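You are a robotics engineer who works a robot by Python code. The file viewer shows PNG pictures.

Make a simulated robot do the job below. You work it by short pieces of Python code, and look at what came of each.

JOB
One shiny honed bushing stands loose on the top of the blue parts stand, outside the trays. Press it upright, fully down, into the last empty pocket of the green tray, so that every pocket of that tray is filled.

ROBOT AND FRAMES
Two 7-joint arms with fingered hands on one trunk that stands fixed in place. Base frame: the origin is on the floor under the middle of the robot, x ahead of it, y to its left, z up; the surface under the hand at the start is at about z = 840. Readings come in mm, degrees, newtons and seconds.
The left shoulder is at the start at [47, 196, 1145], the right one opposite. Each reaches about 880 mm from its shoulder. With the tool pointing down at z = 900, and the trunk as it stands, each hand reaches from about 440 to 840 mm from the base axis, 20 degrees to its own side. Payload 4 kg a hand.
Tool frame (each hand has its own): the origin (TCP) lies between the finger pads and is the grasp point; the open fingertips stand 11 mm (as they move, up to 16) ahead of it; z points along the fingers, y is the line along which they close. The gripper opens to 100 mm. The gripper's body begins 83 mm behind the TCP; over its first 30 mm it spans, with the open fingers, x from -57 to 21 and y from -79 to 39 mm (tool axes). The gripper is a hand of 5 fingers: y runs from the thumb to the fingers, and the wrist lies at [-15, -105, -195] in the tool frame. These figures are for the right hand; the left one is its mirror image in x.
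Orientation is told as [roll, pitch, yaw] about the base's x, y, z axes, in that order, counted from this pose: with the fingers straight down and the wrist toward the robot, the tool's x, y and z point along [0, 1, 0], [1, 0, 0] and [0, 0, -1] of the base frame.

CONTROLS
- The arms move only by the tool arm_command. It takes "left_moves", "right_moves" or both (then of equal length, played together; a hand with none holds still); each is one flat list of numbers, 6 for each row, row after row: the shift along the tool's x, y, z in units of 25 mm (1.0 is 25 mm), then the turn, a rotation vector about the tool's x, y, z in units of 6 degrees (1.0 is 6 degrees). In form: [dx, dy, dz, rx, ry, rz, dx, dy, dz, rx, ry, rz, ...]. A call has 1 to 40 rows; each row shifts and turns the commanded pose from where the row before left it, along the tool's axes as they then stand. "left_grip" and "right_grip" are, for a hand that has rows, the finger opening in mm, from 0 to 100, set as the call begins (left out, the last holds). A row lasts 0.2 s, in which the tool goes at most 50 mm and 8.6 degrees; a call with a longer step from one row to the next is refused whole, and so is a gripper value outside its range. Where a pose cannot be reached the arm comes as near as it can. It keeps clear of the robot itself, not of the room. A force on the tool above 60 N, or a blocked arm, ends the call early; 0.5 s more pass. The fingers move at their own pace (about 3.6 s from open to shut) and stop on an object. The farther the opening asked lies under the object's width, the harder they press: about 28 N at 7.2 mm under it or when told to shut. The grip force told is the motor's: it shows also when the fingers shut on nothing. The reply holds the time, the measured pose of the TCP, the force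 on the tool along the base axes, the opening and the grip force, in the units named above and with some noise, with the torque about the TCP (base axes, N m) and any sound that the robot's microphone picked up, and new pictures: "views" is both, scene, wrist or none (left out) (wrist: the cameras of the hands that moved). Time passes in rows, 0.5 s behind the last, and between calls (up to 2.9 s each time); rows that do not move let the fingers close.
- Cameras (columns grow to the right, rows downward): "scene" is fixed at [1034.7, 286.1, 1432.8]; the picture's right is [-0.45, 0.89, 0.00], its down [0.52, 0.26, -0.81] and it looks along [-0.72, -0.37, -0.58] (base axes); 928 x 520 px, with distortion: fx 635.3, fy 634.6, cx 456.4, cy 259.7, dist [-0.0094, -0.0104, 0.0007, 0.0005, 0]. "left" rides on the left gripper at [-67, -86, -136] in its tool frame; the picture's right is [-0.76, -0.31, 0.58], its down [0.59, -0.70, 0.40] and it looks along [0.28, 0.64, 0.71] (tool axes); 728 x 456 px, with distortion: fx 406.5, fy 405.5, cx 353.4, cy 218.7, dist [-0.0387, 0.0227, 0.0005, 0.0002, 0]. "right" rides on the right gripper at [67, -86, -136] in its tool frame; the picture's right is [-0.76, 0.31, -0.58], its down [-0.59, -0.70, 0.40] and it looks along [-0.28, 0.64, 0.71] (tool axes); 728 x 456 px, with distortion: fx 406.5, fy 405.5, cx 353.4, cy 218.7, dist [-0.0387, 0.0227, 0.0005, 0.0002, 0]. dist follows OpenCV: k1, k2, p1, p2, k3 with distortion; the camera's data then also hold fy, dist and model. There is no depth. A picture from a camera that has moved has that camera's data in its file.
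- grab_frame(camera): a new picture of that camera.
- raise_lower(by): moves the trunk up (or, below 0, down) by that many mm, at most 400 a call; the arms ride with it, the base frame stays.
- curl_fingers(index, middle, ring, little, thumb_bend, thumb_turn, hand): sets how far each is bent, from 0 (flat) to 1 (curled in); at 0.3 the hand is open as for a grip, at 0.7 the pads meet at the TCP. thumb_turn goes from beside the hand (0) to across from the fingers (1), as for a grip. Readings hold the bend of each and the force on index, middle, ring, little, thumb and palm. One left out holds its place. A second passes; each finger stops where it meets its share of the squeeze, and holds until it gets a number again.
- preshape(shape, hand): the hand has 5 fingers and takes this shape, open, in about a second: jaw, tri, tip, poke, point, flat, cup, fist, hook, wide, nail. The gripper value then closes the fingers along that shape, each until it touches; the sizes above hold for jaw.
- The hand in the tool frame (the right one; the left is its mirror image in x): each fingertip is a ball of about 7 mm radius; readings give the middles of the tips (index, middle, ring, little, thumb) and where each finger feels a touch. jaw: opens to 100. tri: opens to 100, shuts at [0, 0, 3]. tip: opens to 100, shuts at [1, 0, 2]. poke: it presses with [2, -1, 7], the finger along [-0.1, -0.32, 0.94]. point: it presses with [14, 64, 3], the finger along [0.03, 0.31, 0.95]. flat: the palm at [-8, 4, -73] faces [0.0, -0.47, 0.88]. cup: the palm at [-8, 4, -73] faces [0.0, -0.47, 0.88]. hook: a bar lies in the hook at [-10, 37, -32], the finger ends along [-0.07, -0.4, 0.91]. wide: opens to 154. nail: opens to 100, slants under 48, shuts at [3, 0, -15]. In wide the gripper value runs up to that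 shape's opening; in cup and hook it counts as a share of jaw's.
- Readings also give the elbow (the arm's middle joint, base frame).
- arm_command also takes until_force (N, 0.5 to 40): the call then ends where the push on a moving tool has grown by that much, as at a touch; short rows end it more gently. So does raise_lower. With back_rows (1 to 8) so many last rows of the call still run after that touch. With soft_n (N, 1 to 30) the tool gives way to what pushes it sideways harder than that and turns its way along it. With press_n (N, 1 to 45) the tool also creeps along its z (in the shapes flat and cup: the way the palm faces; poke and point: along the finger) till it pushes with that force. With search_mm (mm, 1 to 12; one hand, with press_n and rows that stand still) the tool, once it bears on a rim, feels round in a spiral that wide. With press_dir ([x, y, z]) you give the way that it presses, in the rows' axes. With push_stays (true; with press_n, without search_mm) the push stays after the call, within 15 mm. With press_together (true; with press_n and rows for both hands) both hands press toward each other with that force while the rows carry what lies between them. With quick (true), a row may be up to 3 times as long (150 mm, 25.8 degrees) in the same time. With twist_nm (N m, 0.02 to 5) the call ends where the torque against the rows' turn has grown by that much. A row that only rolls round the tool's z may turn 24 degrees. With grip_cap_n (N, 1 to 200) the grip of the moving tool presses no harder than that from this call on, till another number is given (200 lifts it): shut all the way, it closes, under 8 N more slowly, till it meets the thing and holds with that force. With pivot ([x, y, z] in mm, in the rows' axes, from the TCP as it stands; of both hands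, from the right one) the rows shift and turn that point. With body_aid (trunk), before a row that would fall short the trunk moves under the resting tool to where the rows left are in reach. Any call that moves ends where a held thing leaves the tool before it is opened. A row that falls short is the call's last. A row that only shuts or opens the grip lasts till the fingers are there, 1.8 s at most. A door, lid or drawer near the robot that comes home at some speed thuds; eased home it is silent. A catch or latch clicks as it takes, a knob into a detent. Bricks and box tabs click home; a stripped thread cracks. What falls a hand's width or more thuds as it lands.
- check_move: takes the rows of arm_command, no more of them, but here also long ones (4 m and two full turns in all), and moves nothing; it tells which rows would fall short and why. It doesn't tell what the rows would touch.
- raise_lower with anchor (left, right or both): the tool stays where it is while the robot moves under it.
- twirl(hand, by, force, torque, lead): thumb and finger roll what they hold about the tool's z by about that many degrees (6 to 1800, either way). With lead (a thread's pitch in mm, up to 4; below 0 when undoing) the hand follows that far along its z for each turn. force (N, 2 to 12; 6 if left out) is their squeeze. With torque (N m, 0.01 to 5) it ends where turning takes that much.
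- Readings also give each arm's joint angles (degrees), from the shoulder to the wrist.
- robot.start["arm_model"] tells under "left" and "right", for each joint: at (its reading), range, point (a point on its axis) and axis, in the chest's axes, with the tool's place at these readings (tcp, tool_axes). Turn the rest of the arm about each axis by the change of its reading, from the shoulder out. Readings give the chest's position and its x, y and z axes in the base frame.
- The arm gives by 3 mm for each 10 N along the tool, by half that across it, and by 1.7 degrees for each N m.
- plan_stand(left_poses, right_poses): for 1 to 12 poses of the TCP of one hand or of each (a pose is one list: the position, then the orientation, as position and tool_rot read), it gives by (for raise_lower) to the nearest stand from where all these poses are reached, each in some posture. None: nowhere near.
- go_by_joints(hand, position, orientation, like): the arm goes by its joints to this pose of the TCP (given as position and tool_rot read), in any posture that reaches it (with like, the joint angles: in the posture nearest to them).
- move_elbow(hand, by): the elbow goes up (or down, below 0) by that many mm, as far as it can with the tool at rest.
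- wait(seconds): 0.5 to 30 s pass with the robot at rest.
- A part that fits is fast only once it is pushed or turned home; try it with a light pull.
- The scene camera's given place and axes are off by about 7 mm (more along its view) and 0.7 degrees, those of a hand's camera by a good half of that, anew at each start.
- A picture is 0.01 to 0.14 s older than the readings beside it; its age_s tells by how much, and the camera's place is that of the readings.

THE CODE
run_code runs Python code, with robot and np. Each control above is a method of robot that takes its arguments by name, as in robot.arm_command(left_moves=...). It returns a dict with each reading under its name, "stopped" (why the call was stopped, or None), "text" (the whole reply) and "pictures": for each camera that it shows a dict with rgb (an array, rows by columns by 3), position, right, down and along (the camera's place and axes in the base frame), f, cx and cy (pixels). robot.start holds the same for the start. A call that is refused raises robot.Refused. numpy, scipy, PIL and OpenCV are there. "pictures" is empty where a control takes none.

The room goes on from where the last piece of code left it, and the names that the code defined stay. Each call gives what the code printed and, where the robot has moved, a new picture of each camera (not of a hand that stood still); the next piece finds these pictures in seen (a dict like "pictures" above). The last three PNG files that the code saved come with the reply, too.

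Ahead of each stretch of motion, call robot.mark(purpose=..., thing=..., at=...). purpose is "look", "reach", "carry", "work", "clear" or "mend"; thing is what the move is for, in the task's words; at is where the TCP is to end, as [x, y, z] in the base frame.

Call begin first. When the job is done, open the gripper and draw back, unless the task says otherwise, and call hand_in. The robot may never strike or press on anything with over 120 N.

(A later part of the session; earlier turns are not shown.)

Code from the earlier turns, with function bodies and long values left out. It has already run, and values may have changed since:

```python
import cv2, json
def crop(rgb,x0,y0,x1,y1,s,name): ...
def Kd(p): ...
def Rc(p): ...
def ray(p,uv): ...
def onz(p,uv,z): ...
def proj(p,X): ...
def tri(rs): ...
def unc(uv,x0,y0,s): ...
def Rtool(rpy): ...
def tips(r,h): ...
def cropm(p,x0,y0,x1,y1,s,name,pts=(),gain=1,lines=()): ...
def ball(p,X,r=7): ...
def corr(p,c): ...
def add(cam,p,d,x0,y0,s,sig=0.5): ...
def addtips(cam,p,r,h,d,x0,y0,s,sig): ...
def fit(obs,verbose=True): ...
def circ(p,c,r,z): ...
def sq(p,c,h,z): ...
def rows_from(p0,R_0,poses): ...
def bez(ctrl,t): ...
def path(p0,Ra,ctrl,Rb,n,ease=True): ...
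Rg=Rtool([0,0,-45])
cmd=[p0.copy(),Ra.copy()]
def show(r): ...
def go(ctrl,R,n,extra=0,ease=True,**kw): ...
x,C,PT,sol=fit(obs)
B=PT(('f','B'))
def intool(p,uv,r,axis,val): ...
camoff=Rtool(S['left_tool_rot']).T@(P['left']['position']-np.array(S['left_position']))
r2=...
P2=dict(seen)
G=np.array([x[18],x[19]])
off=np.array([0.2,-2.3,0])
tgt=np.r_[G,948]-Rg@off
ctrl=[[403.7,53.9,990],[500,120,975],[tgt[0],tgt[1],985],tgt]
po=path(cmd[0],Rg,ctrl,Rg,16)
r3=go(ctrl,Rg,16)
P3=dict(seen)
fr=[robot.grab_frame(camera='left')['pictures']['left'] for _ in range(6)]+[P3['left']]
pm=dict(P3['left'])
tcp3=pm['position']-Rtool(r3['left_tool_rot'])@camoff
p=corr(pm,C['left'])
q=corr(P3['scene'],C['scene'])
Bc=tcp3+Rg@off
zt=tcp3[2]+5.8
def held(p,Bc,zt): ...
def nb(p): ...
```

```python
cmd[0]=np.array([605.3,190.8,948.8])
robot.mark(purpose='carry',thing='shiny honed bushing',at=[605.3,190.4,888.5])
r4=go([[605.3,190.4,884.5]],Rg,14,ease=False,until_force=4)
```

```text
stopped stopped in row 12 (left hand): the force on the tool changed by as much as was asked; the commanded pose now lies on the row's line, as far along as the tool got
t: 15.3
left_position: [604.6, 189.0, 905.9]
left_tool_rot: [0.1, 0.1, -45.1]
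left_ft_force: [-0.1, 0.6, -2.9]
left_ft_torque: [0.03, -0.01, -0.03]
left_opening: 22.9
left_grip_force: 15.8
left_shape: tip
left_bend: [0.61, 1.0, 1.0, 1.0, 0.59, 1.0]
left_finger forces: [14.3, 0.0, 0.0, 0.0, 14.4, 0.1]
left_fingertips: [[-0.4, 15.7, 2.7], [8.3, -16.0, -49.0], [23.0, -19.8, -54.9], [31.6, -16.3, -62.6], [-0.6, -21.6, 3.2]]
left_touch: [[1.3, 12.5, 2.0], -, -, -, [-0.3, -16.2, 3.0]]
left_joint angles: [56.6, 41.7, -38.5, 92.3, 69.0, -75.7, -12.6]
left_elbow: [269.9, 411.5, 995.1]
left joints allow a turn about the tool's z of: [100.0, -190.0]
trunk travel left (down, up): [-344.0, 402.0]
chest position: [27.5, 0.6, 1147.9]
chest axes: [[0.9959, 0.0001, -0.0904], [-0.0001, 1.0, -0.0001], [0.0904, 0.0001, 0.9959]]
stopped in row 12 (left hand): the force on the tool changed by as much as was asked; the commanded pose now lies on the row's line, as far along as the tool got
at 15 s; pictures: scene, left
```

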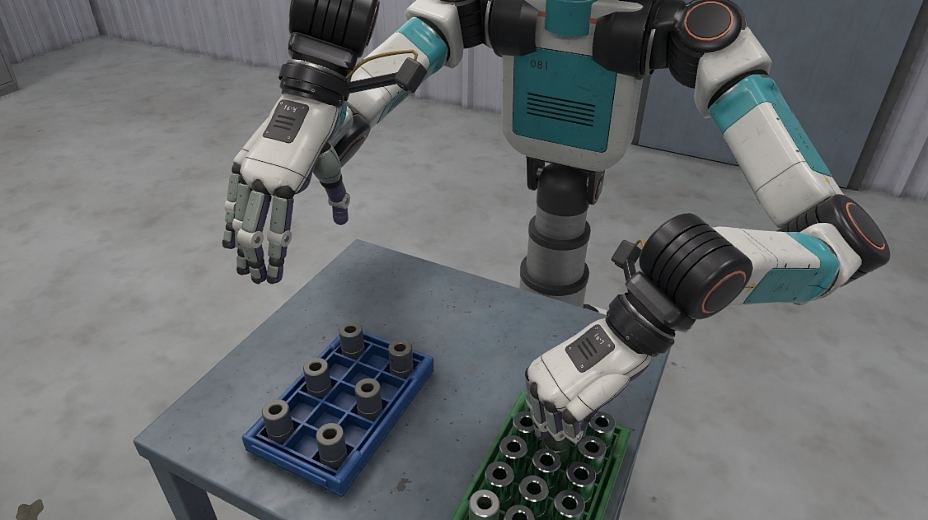

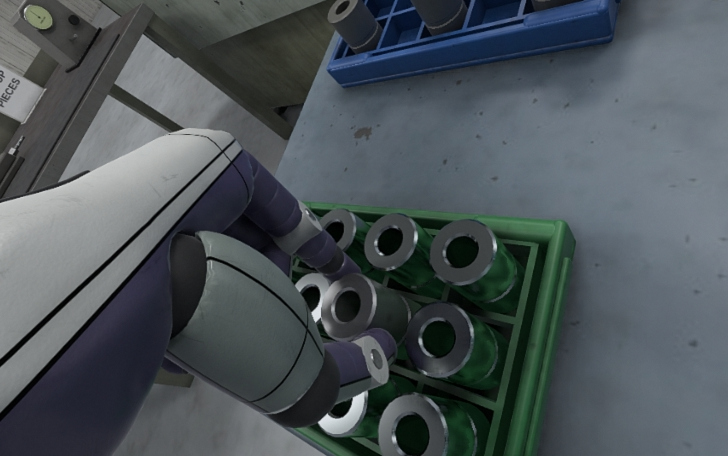

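```python
def avg(cam,n=6):
    fr=[robot.grab_frame(camera=cam)['pictures'][cam] for _ in range(n)]
    pm=dict(fr[0]);pm['rgb']=np.mean([f['rgb'] for f in fr],0).round().astype(np.uint8);return pm
P4={'left':avg('left'),'scene':avg('scene')}
tcp4=P4['left']['position']-Rtool(r4['left_tool_rot'])@camoff;print(tcp4)
p=corr(P4['left'],C['left']);q=corr(P4['scene'],C['scene'])
Bc=tcp4+Rg@off;zt=tcp4[2]+5.8;print(Bc)
cropm(p,300,205,540,456,5,'a.png',(),1.6,held(p,Bc,zt)+nb(p))
cropm(p,310,255,490,410,7,'b.png',(),1.9)
cropm(q,500,380,630,510,8,'c.png',(),1.7,held(q,Bc,zt)[2:]+nb(q))
```

```text
[603.54 189.35 905.37]
[602.06 191.12 905.37]
at 15 s; pictures: a.png, b.png, c.png
```

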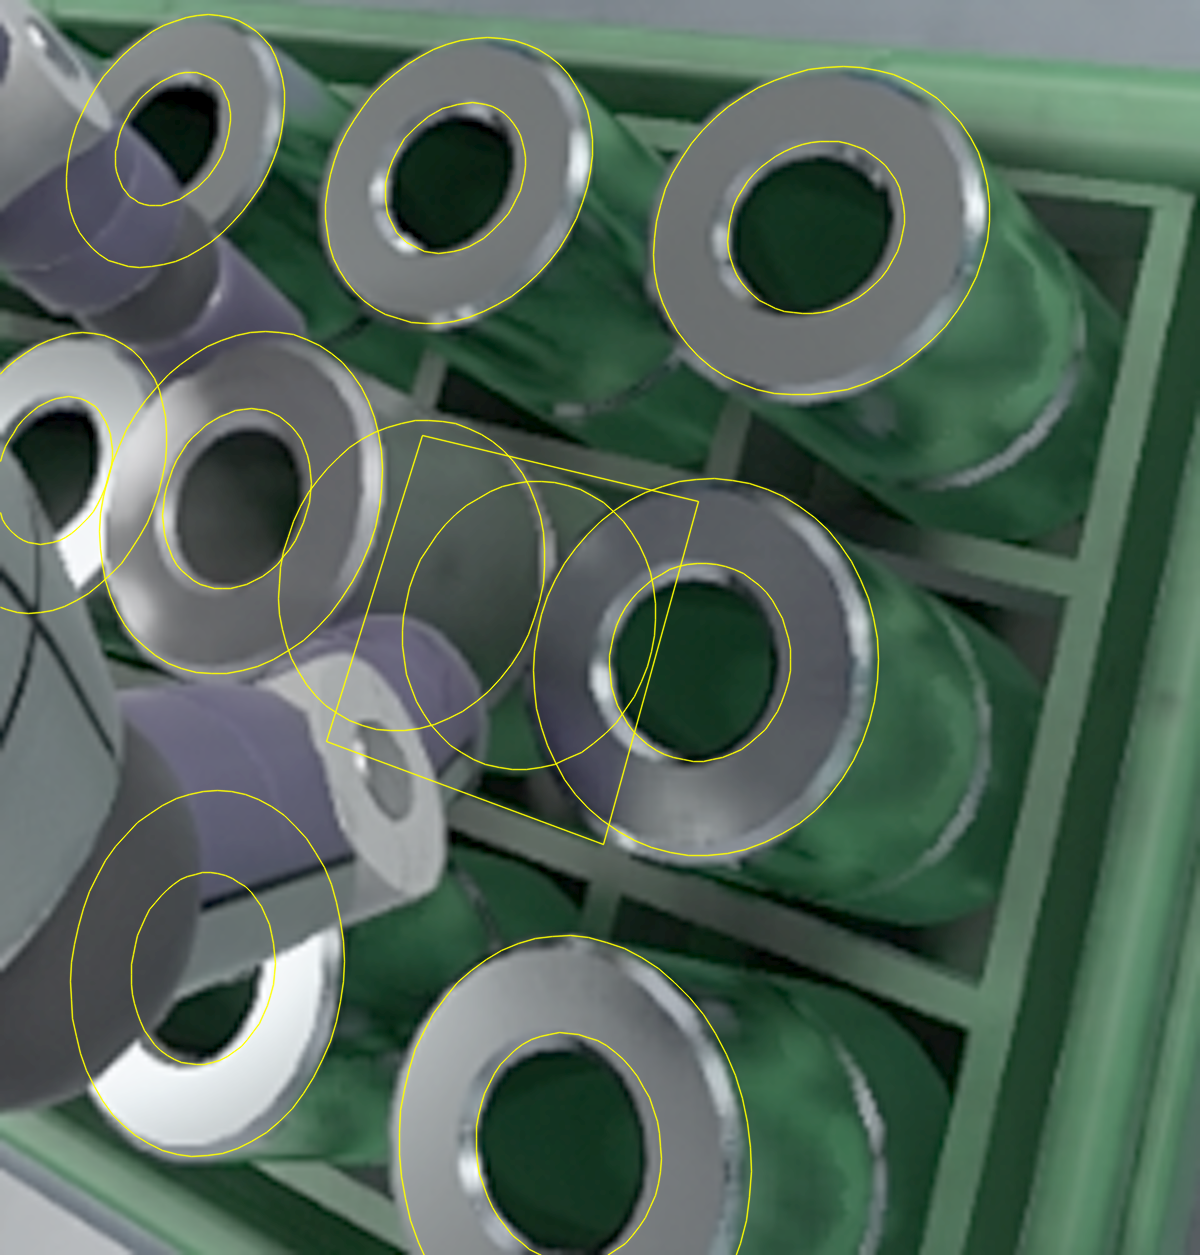

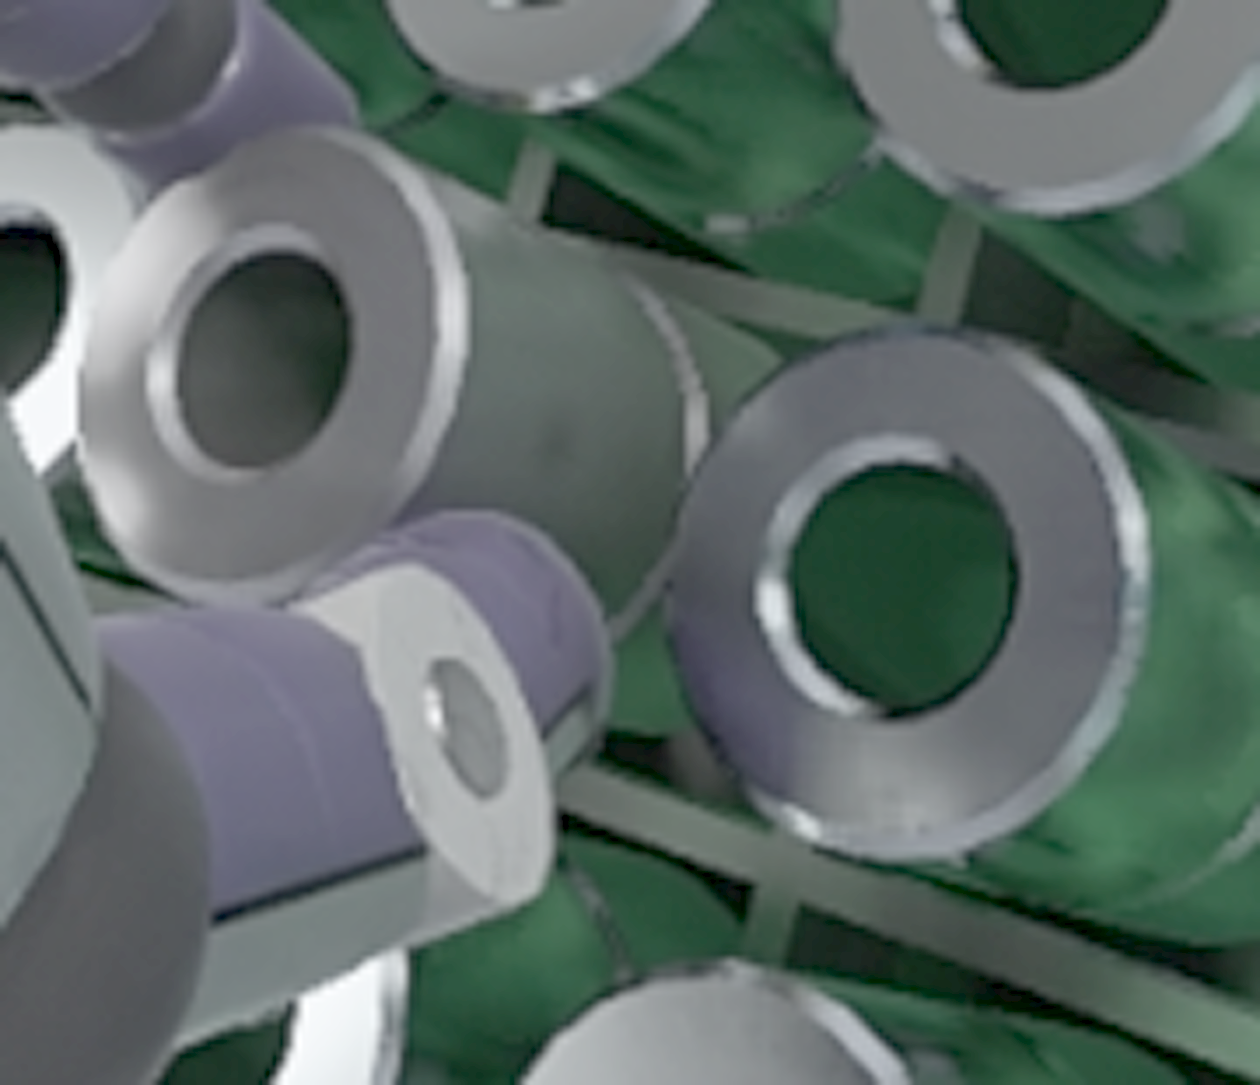

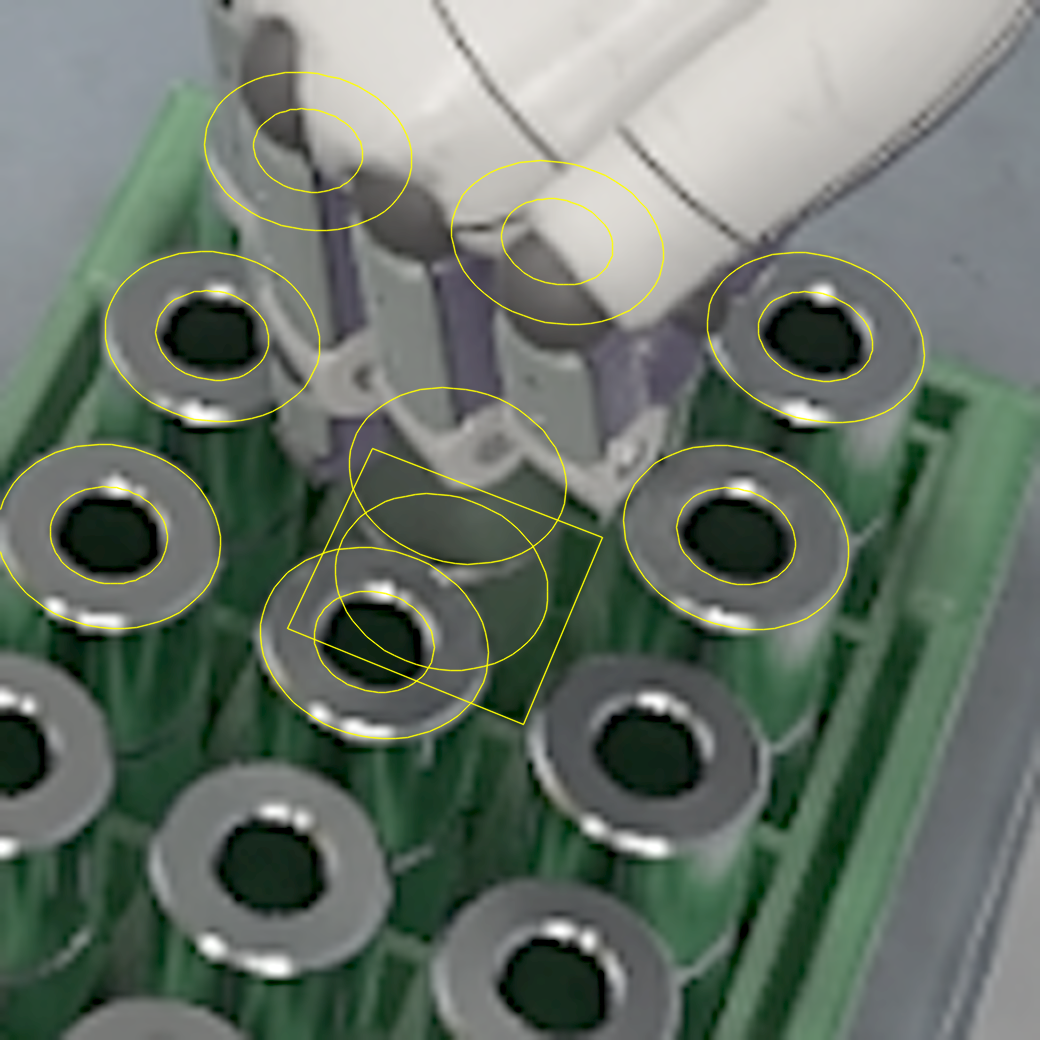

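```python
robot.mark(purpose='work',thing='shiny honed bushing',at=[605.2,190.8,888])
a=np.array([604.1,189.2,905.6]);b=a+[1.1,1.7,0]
po=[(a+[0.8,1.2,0.2],Rg),(b,Rg)]+[(b-[0,0,d],Rg) for d in (1.5,3.5,6,9,12,14.5,16.5,18.5,20.5,22)]
r5=robot.arm_command(left_moves=rows_from(a,Rg,po),until_force=6);show(r5)
```

```text
stopped stopped in row 12 (left hand): the force on the tool changed by as much as was asked; the commanded pose now lies on the row's line, as far along as the tool got
t: 18.3
left_position: [605.4, 191.5, 889.7]
left_tool_rot: [0.1, 0.0, -45.1]
left_ft_force: [-0.7, -0.4, -0.1]
left_ft_torque: [0.0, -0.03, 0.03]
left_opening: 23.1
left_grip_force: 16.2
left_shape: tip
left_bend: [0.62, 1.0, 1.0, 1.0, 0.59, 1.0]
left_finger forces: [14.2, 0.0, 0.1, 0.0, 14.9, 0.1]
left_fingertips: [[-0.4, 15.7, 2.7], [8.3, -16.0, -49.0], [23.0, -19.8, -54.9], [31.6, -16.3, -62.6], [-0.6, -21.6, 3.2]]
left_touch: [[-0.7, 11.4, 2.9], -, -, -, [0.1, -16.2, 2.9]]
left_joint angles: [55.1, 41.7, -38.6, 91.5, 68.6, -74.0, -13.8]
left_elbow: [266.4, 408.7, 990.7]
left joints allow a turn about the tool's z of: [100.0, -190.0]
trunk travel left (down, up): [-345.0, 402.0]
chest position: [27.3, 0.5, 1147.9]
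chest axes: [[0.9959, 0.0002, -0.0902], [-0.0002, 1.0, 0.0], [0.0902, 0.0001, 0.9959]]
stopped in row 12 (left hand): the force on the tool changed by as much as was asked; the commanded pose now lies on the row's line, as far along as the tool got
at 18 s; pictures: scene, left
```

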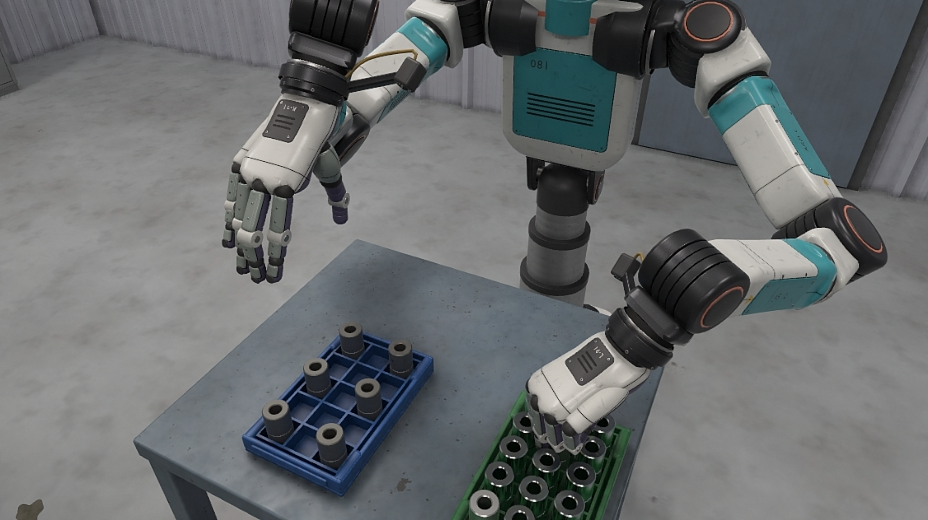

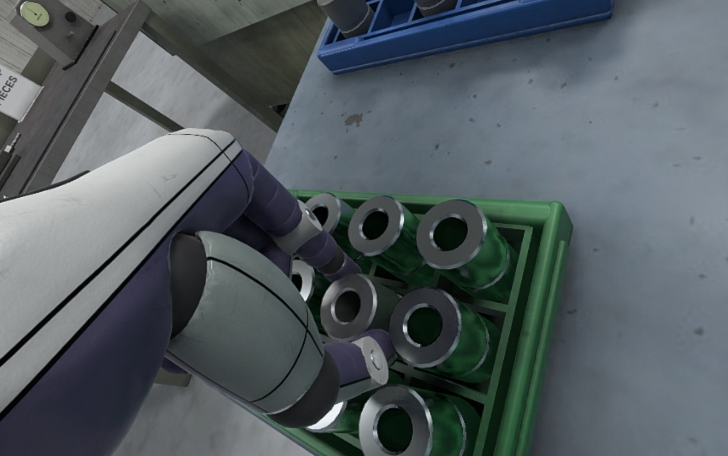

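```python
P5={'left':avg('left')}
tcp5=P5['left']['position']-Rtool(r5['left_tool_rot'])@camoff;print(tcp5)
p=corr(P5['left'],C['left'])
cropm(p,290,185,540,456,4,'a.png',(),1.6,[circ(p,G,14.25,894.3),circ(p,G,7.5,894.3)]+nb(p)[1:])
```

```text
[606.31 192.49 888.62]
at 18 s; pictures: a.png
```

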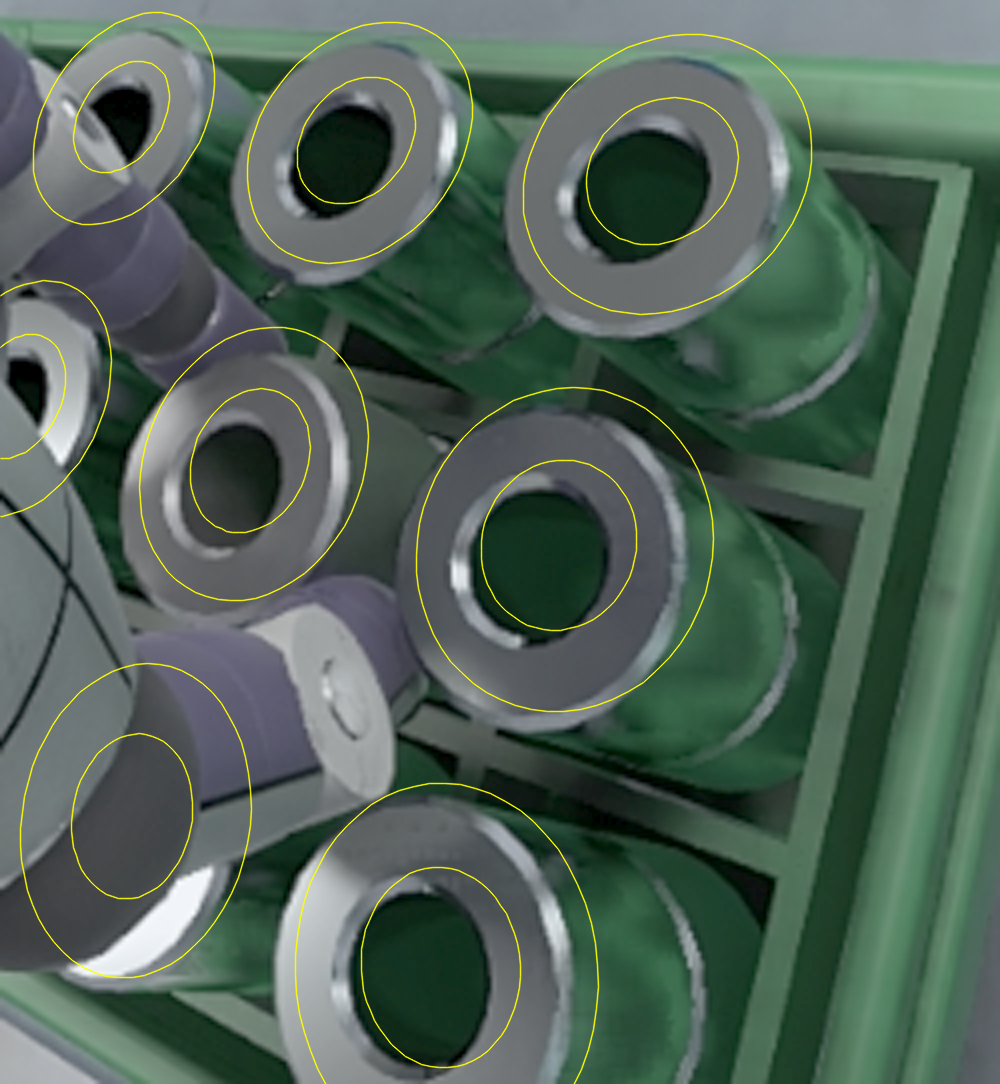

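```python
robot.mark(purpose='work',thing='shiny honed bushing',at=[605.3,191.3,888])
r6=robot.arm_command(left_moves=[0.]*6*7,press_n=10);show(r6)
```

```text
stopped None
t: 20.1
left_position: [604.8, 191.0, 889.4]
left_tool_rot: [0.1, -0.2, -44.9]
left_ft_force: [-2.2, -0.2, 7.5]
left_mean force: [-0.46, -0.14, 6.33]
left_ft_torque: [0.01, 0.02, 0.0]
left_opening: 23.4
left_grip_force: 16.2
left_shape: tip
left_bend: [0.62, 1.0, 1.0, 1.0, 0.59, 1.0]
left_finger forces: [14.6, 0.0, 0.1, 0.0, 16.6, 0.1]
left_fingertips: [[-0.4, 15.7, 2.7], [8.3, -16.0, -49.0], [23.0, -19.8, -54.9], [31.6, -16.3, -62.6], [-0.6, -21.6, 3.2]]
left_touch: [[0.0, 12.2, 3.4], -, -, -, [0.8, -16.5, 2.8]]
left_joint angles: [54.8, 41.7, -38.6, 91.6, 68.4, -73.7, -13.8]
left_elbow: [267.5, 408.8, 989.0]
left joints allow a turn about the tool's z of: [100.0, -190.0]
trunk travel left (down, up): [-345.0, 402.0]
chest position: [27.7, -0.8, 1148.3]
chest axes: [[0.996, 0.0002, -0.0896], [-0.0002, 1.0, 0.0001], [0.0896, -0.0001, 0.996]]
at 20 s; pictures: scene
```

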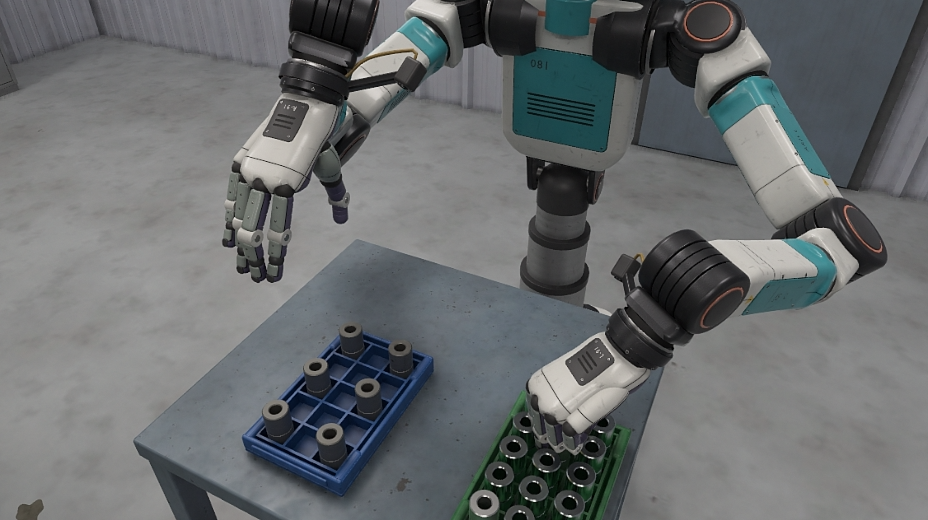

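```python
robot.mark(purpose='clear',thing='shiny honed bushing',at=[590,210,1010])
cmd[:]=[np.array([605,191.2,889.2]),Rg]
r7=go([cmd[0]+[0,0,1.0]],Rg,1,extra=3,left_grip=36)
if not r7['stopped'] and r7['left_opening']>32 and max(r7['left_finger forces'])<1:
    r8=go([[605,191.2,960],[605,191.2,990],[590,210,1010]],Rg,9)
```

```text
stopped None
t: 21.3
left_position: [605.2, 192.1, 886.0]
left_tool_rot: [0.0, 0.3, -45.0]
left_ft_force: [1.1, -1.9, 3.4]
left_mean force: [0.06, -0.98, 3.32]
left_ft_torque: [0.11, 0.07, 0.03]
left_opening: 37.5
left_grip_force: 0.1
left_shape: tip
left_bend: [0.55, 0.97, 0.98, 1.0, 0.55, 1.0]
left_finger forces: [0.8, 0.0, 0.1, 0.1, 3.8, 0.0]
left_fingertips: [[-0.7, 25.3, 3.7], [7.7, -15.7, -40.9], [23.1, -17.8, -48.0], [32.8, -17.3, -55.9], [-0.7, -26.2, 3.3]]
left_touch: [[0.1, 33.6, -12.7], -, -, -, [0.1, -41.0, -10.1]]
left_joint angles: [54.8, 41.6, -38.7, 91.3, 68.4, -73.8, -13.9]
left_elbow: [269.1, 410.8, 987.8]
left joints allow a turn about the tool's z of: [100.0, -190.0]
trunk travel left (down, up): [-344.0, 402.0]
chest position: [27.4, -0.7, 1147.4]
chest axes: [[0.9959, 0.0003, -0.0905], [-0.0002, 1.0, 0.0003], [0.0905, -0.0002, 0.9959]]
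at 21 s; pictures: scene, left
```

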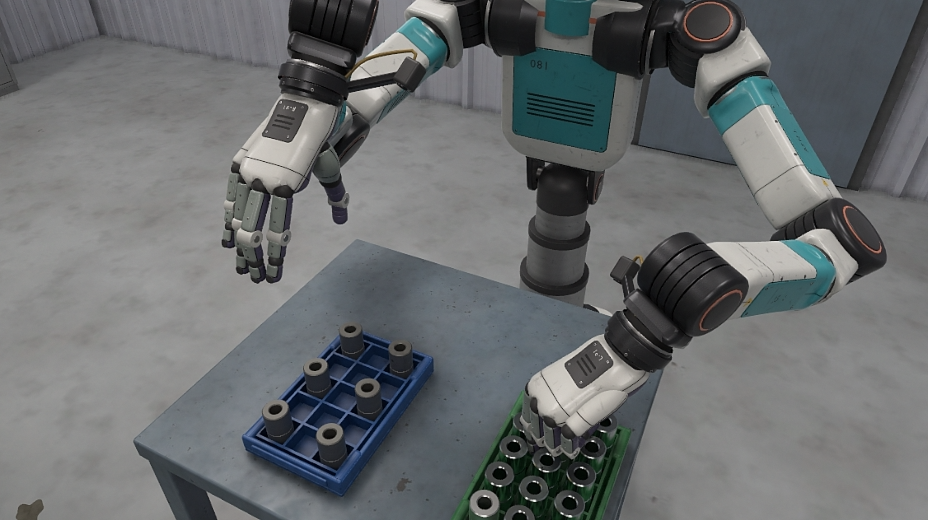

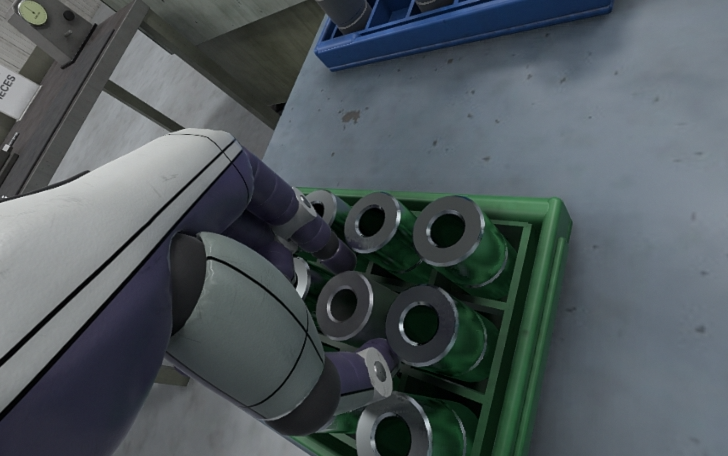

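```python
cmd[:]=[np.array([605.2,191.8,885.5]),Rg]
r8=go([[605.2,191.8,960],[605.2,191.8,990],[590,210,1010]],Rg,9)
```

```text
stopped None
t: 23.5
left_position: [589.7, 210.4, 1010.4]
left_tool_rot: [0.0, 0.1, -45.1]
left_ft_force: [-0.3, 0.0, 0.1]
left_ft_torque: [-0.03, 0.02, 0.0]
left_opening: 39.5
left_grip_force: 0.2
left_shape: tip
left_bend: [0.55, 0.91, 0.94, 0.96, 0.54, 1.0]
left_finger forces: [0.0, 0.0, 0.0, 0.0, 0.0, 0.0]
left_fingertips: [[0.5, 24.8, 3.8], [9.5, -12.5, -32.1], [24.4, -17.1, -40.5], [33.2, -16.0, -49.0], [-0.3, -26.5, 3.2]]
left_joint angles: [65.7, 43.9, -34.7, 94.7, 75.0, -86.9, -9.5]
left_elbow: [283.2, 423.5, 1039.4]
left joints allow a turn about the tool's z of: [100.0, -200.0]
trunk travel left (down, up): [-344.0, 402.0]
chest position: [27.1, -0.3, 1147.3]
chest axes: [[0.9959, 0.0007, -0.0905], [-0.0007, 1.0, -0.0001], [0.0905, 0.0001, 0.9959]]
at 24 s; pictures: scene, left
```

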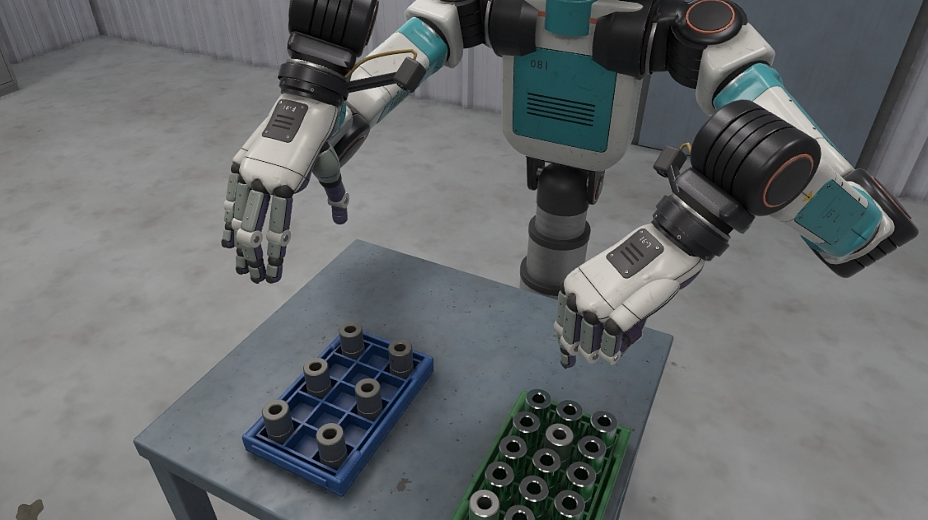

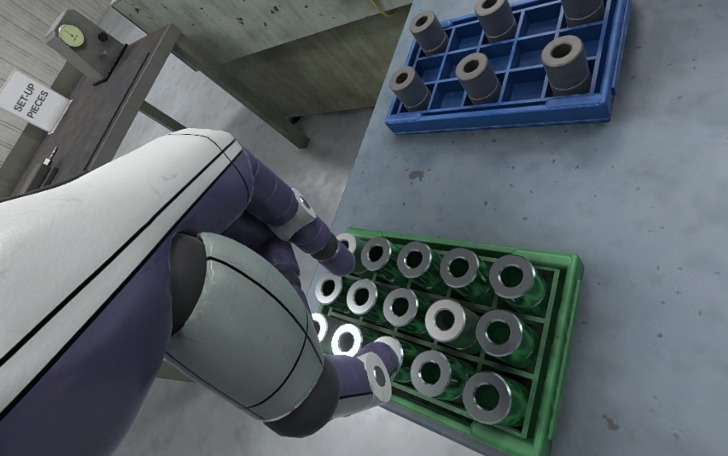

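```python
P8={'left':avg('left'),'scene':avg('scene')}
p=corr(P8['left'],C['left']);q=corr(P8['scene'],C['scene'])
def hole(pc,X):
    u=proj(pc,X)[0];g=cv2.cvtColor(pc['rgb'],cv2.COLOR_RGB2GRAY).astype(np.float32)
    s=8;x0,y0=int(u[0])-18,int(u[1])-18
    im=cv2.resize(g[y0:y0+37,x0:x0+37],None,fx=s,fy=s,interpolation=cv2.INTER_CUBIC)
    n,lab=cv2.connectedComponents((im<55).astype(np.uint8));l=lab[18*s+4,18*s+4]
    ys,xs=np.nonzero(lab==l);return unc((xs.mean(),ys.mean()),x0,y0,s)
for k in [(0,0),(0,1),(0,2),(1,0),(1,1),(1,2),(2,0),(2,1),(3,0),(3,1)]:
    X=PT(('g',)+k);Y,e=tri([ray(p,hole(p,X)),ray(q,hole(q,X))]);print(k,Y,Y-X,np.round(e[0],2))
cropm(q,440,370,660,520,5,'a.png',(),1.3)
cropm(p,300,215,600,456,4,'b.png',(),1.3)
```

```text
(0, 0) [568.28 156.68 894.94] [1.11 0.53 0.67] 0.33
(0, 1) [568.11 192.54 895.38] [0.94 0.45 1.11] 0.43
(0, 2) [566.42 230.14 894.9 ] [-0.77  2.11  0.63] 0.21
(1, 0) [604.14 156.7  894.94] [1.03 0.57 0.67] 0.27
(1, 1) [604.17 193.49 895.23] [1.05 1.42 0.96] 0.24
(1, 2) [604.23 228.3  894.83] [1.1  0.29 0.56] 0.2
(2, 0) [640.28 156.07 894.89] [ 1.24 -0.05  0.62] 0.19
(2, 1) [640.07 192.38 894.95] [1.01 0.32 0.68] 0.12
(3, 0) [675.94 156.53 895.07] [0.96 0.42 0.8 ] 0.15
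(3, 1) [676.1  192.39 895.14] [1.11 0.35 0.87] 0.12
at 24 s; pictures: a.png, b.png
```

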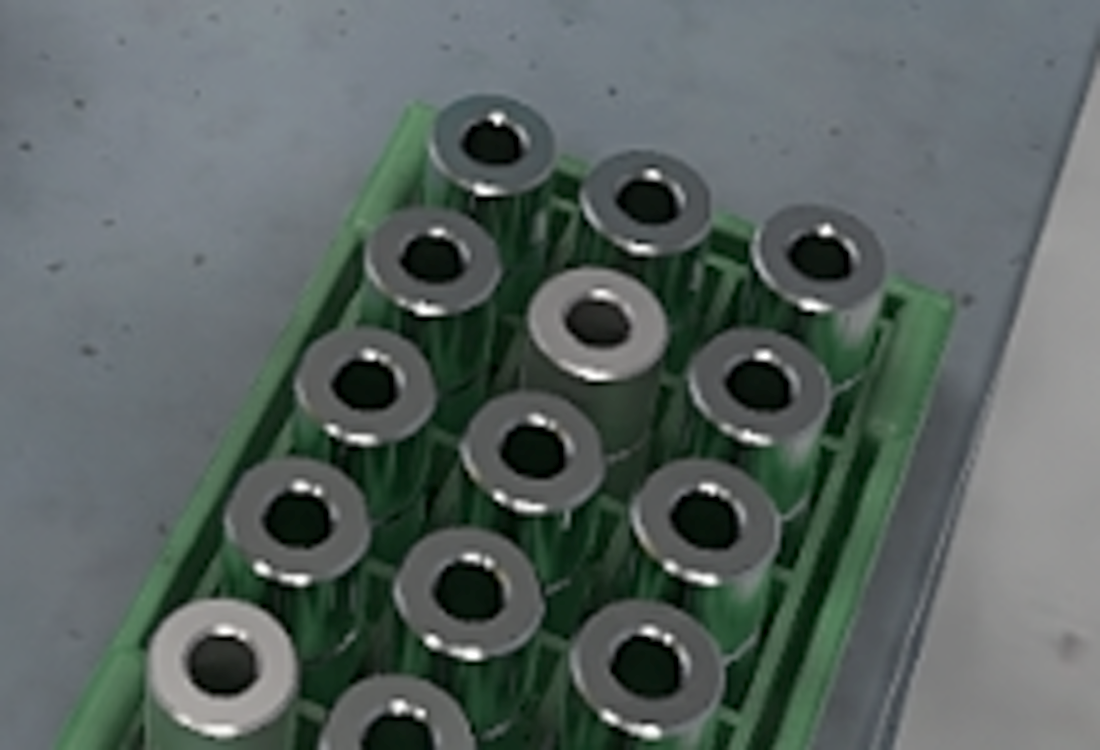

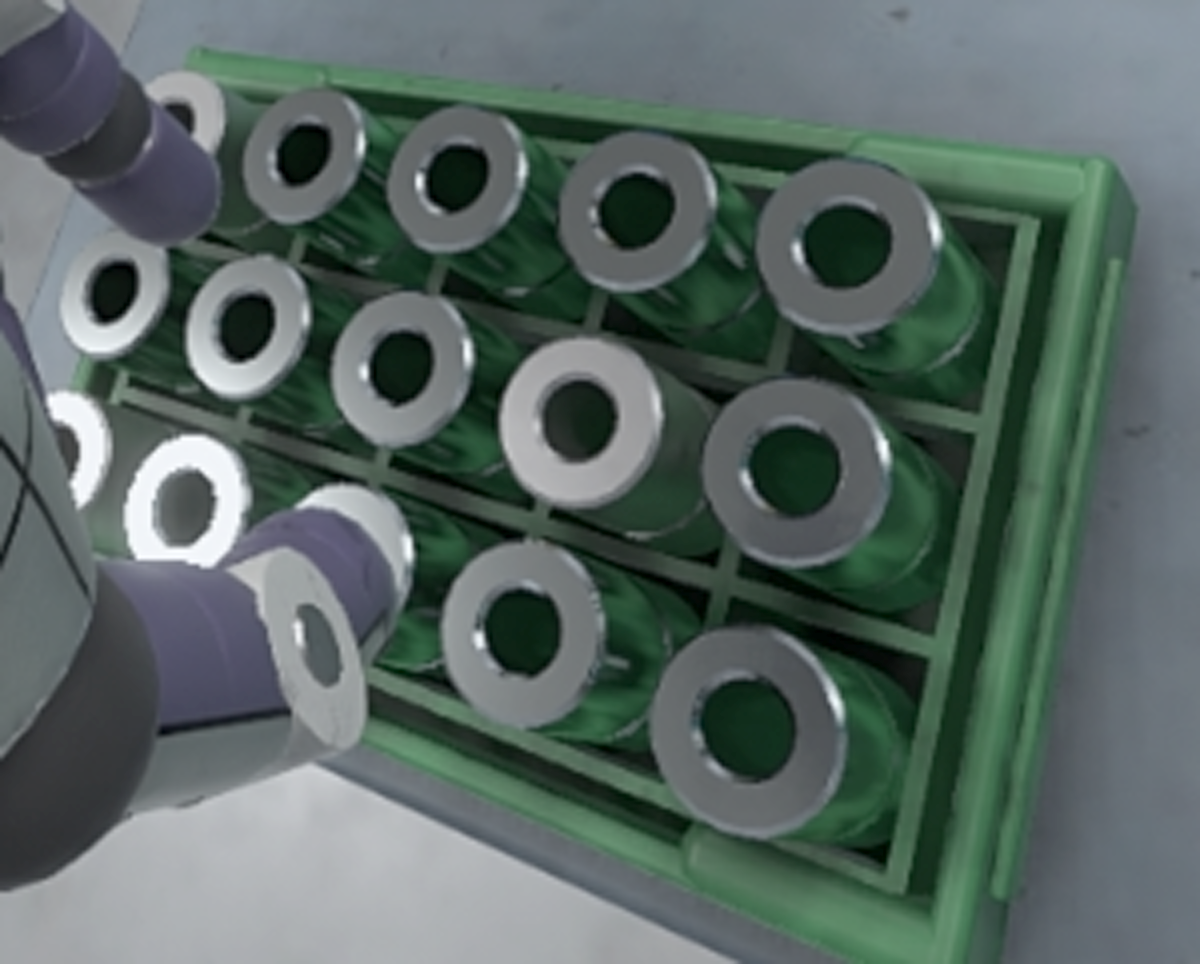

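Request:
hand_in()

```text
Handed in.
```

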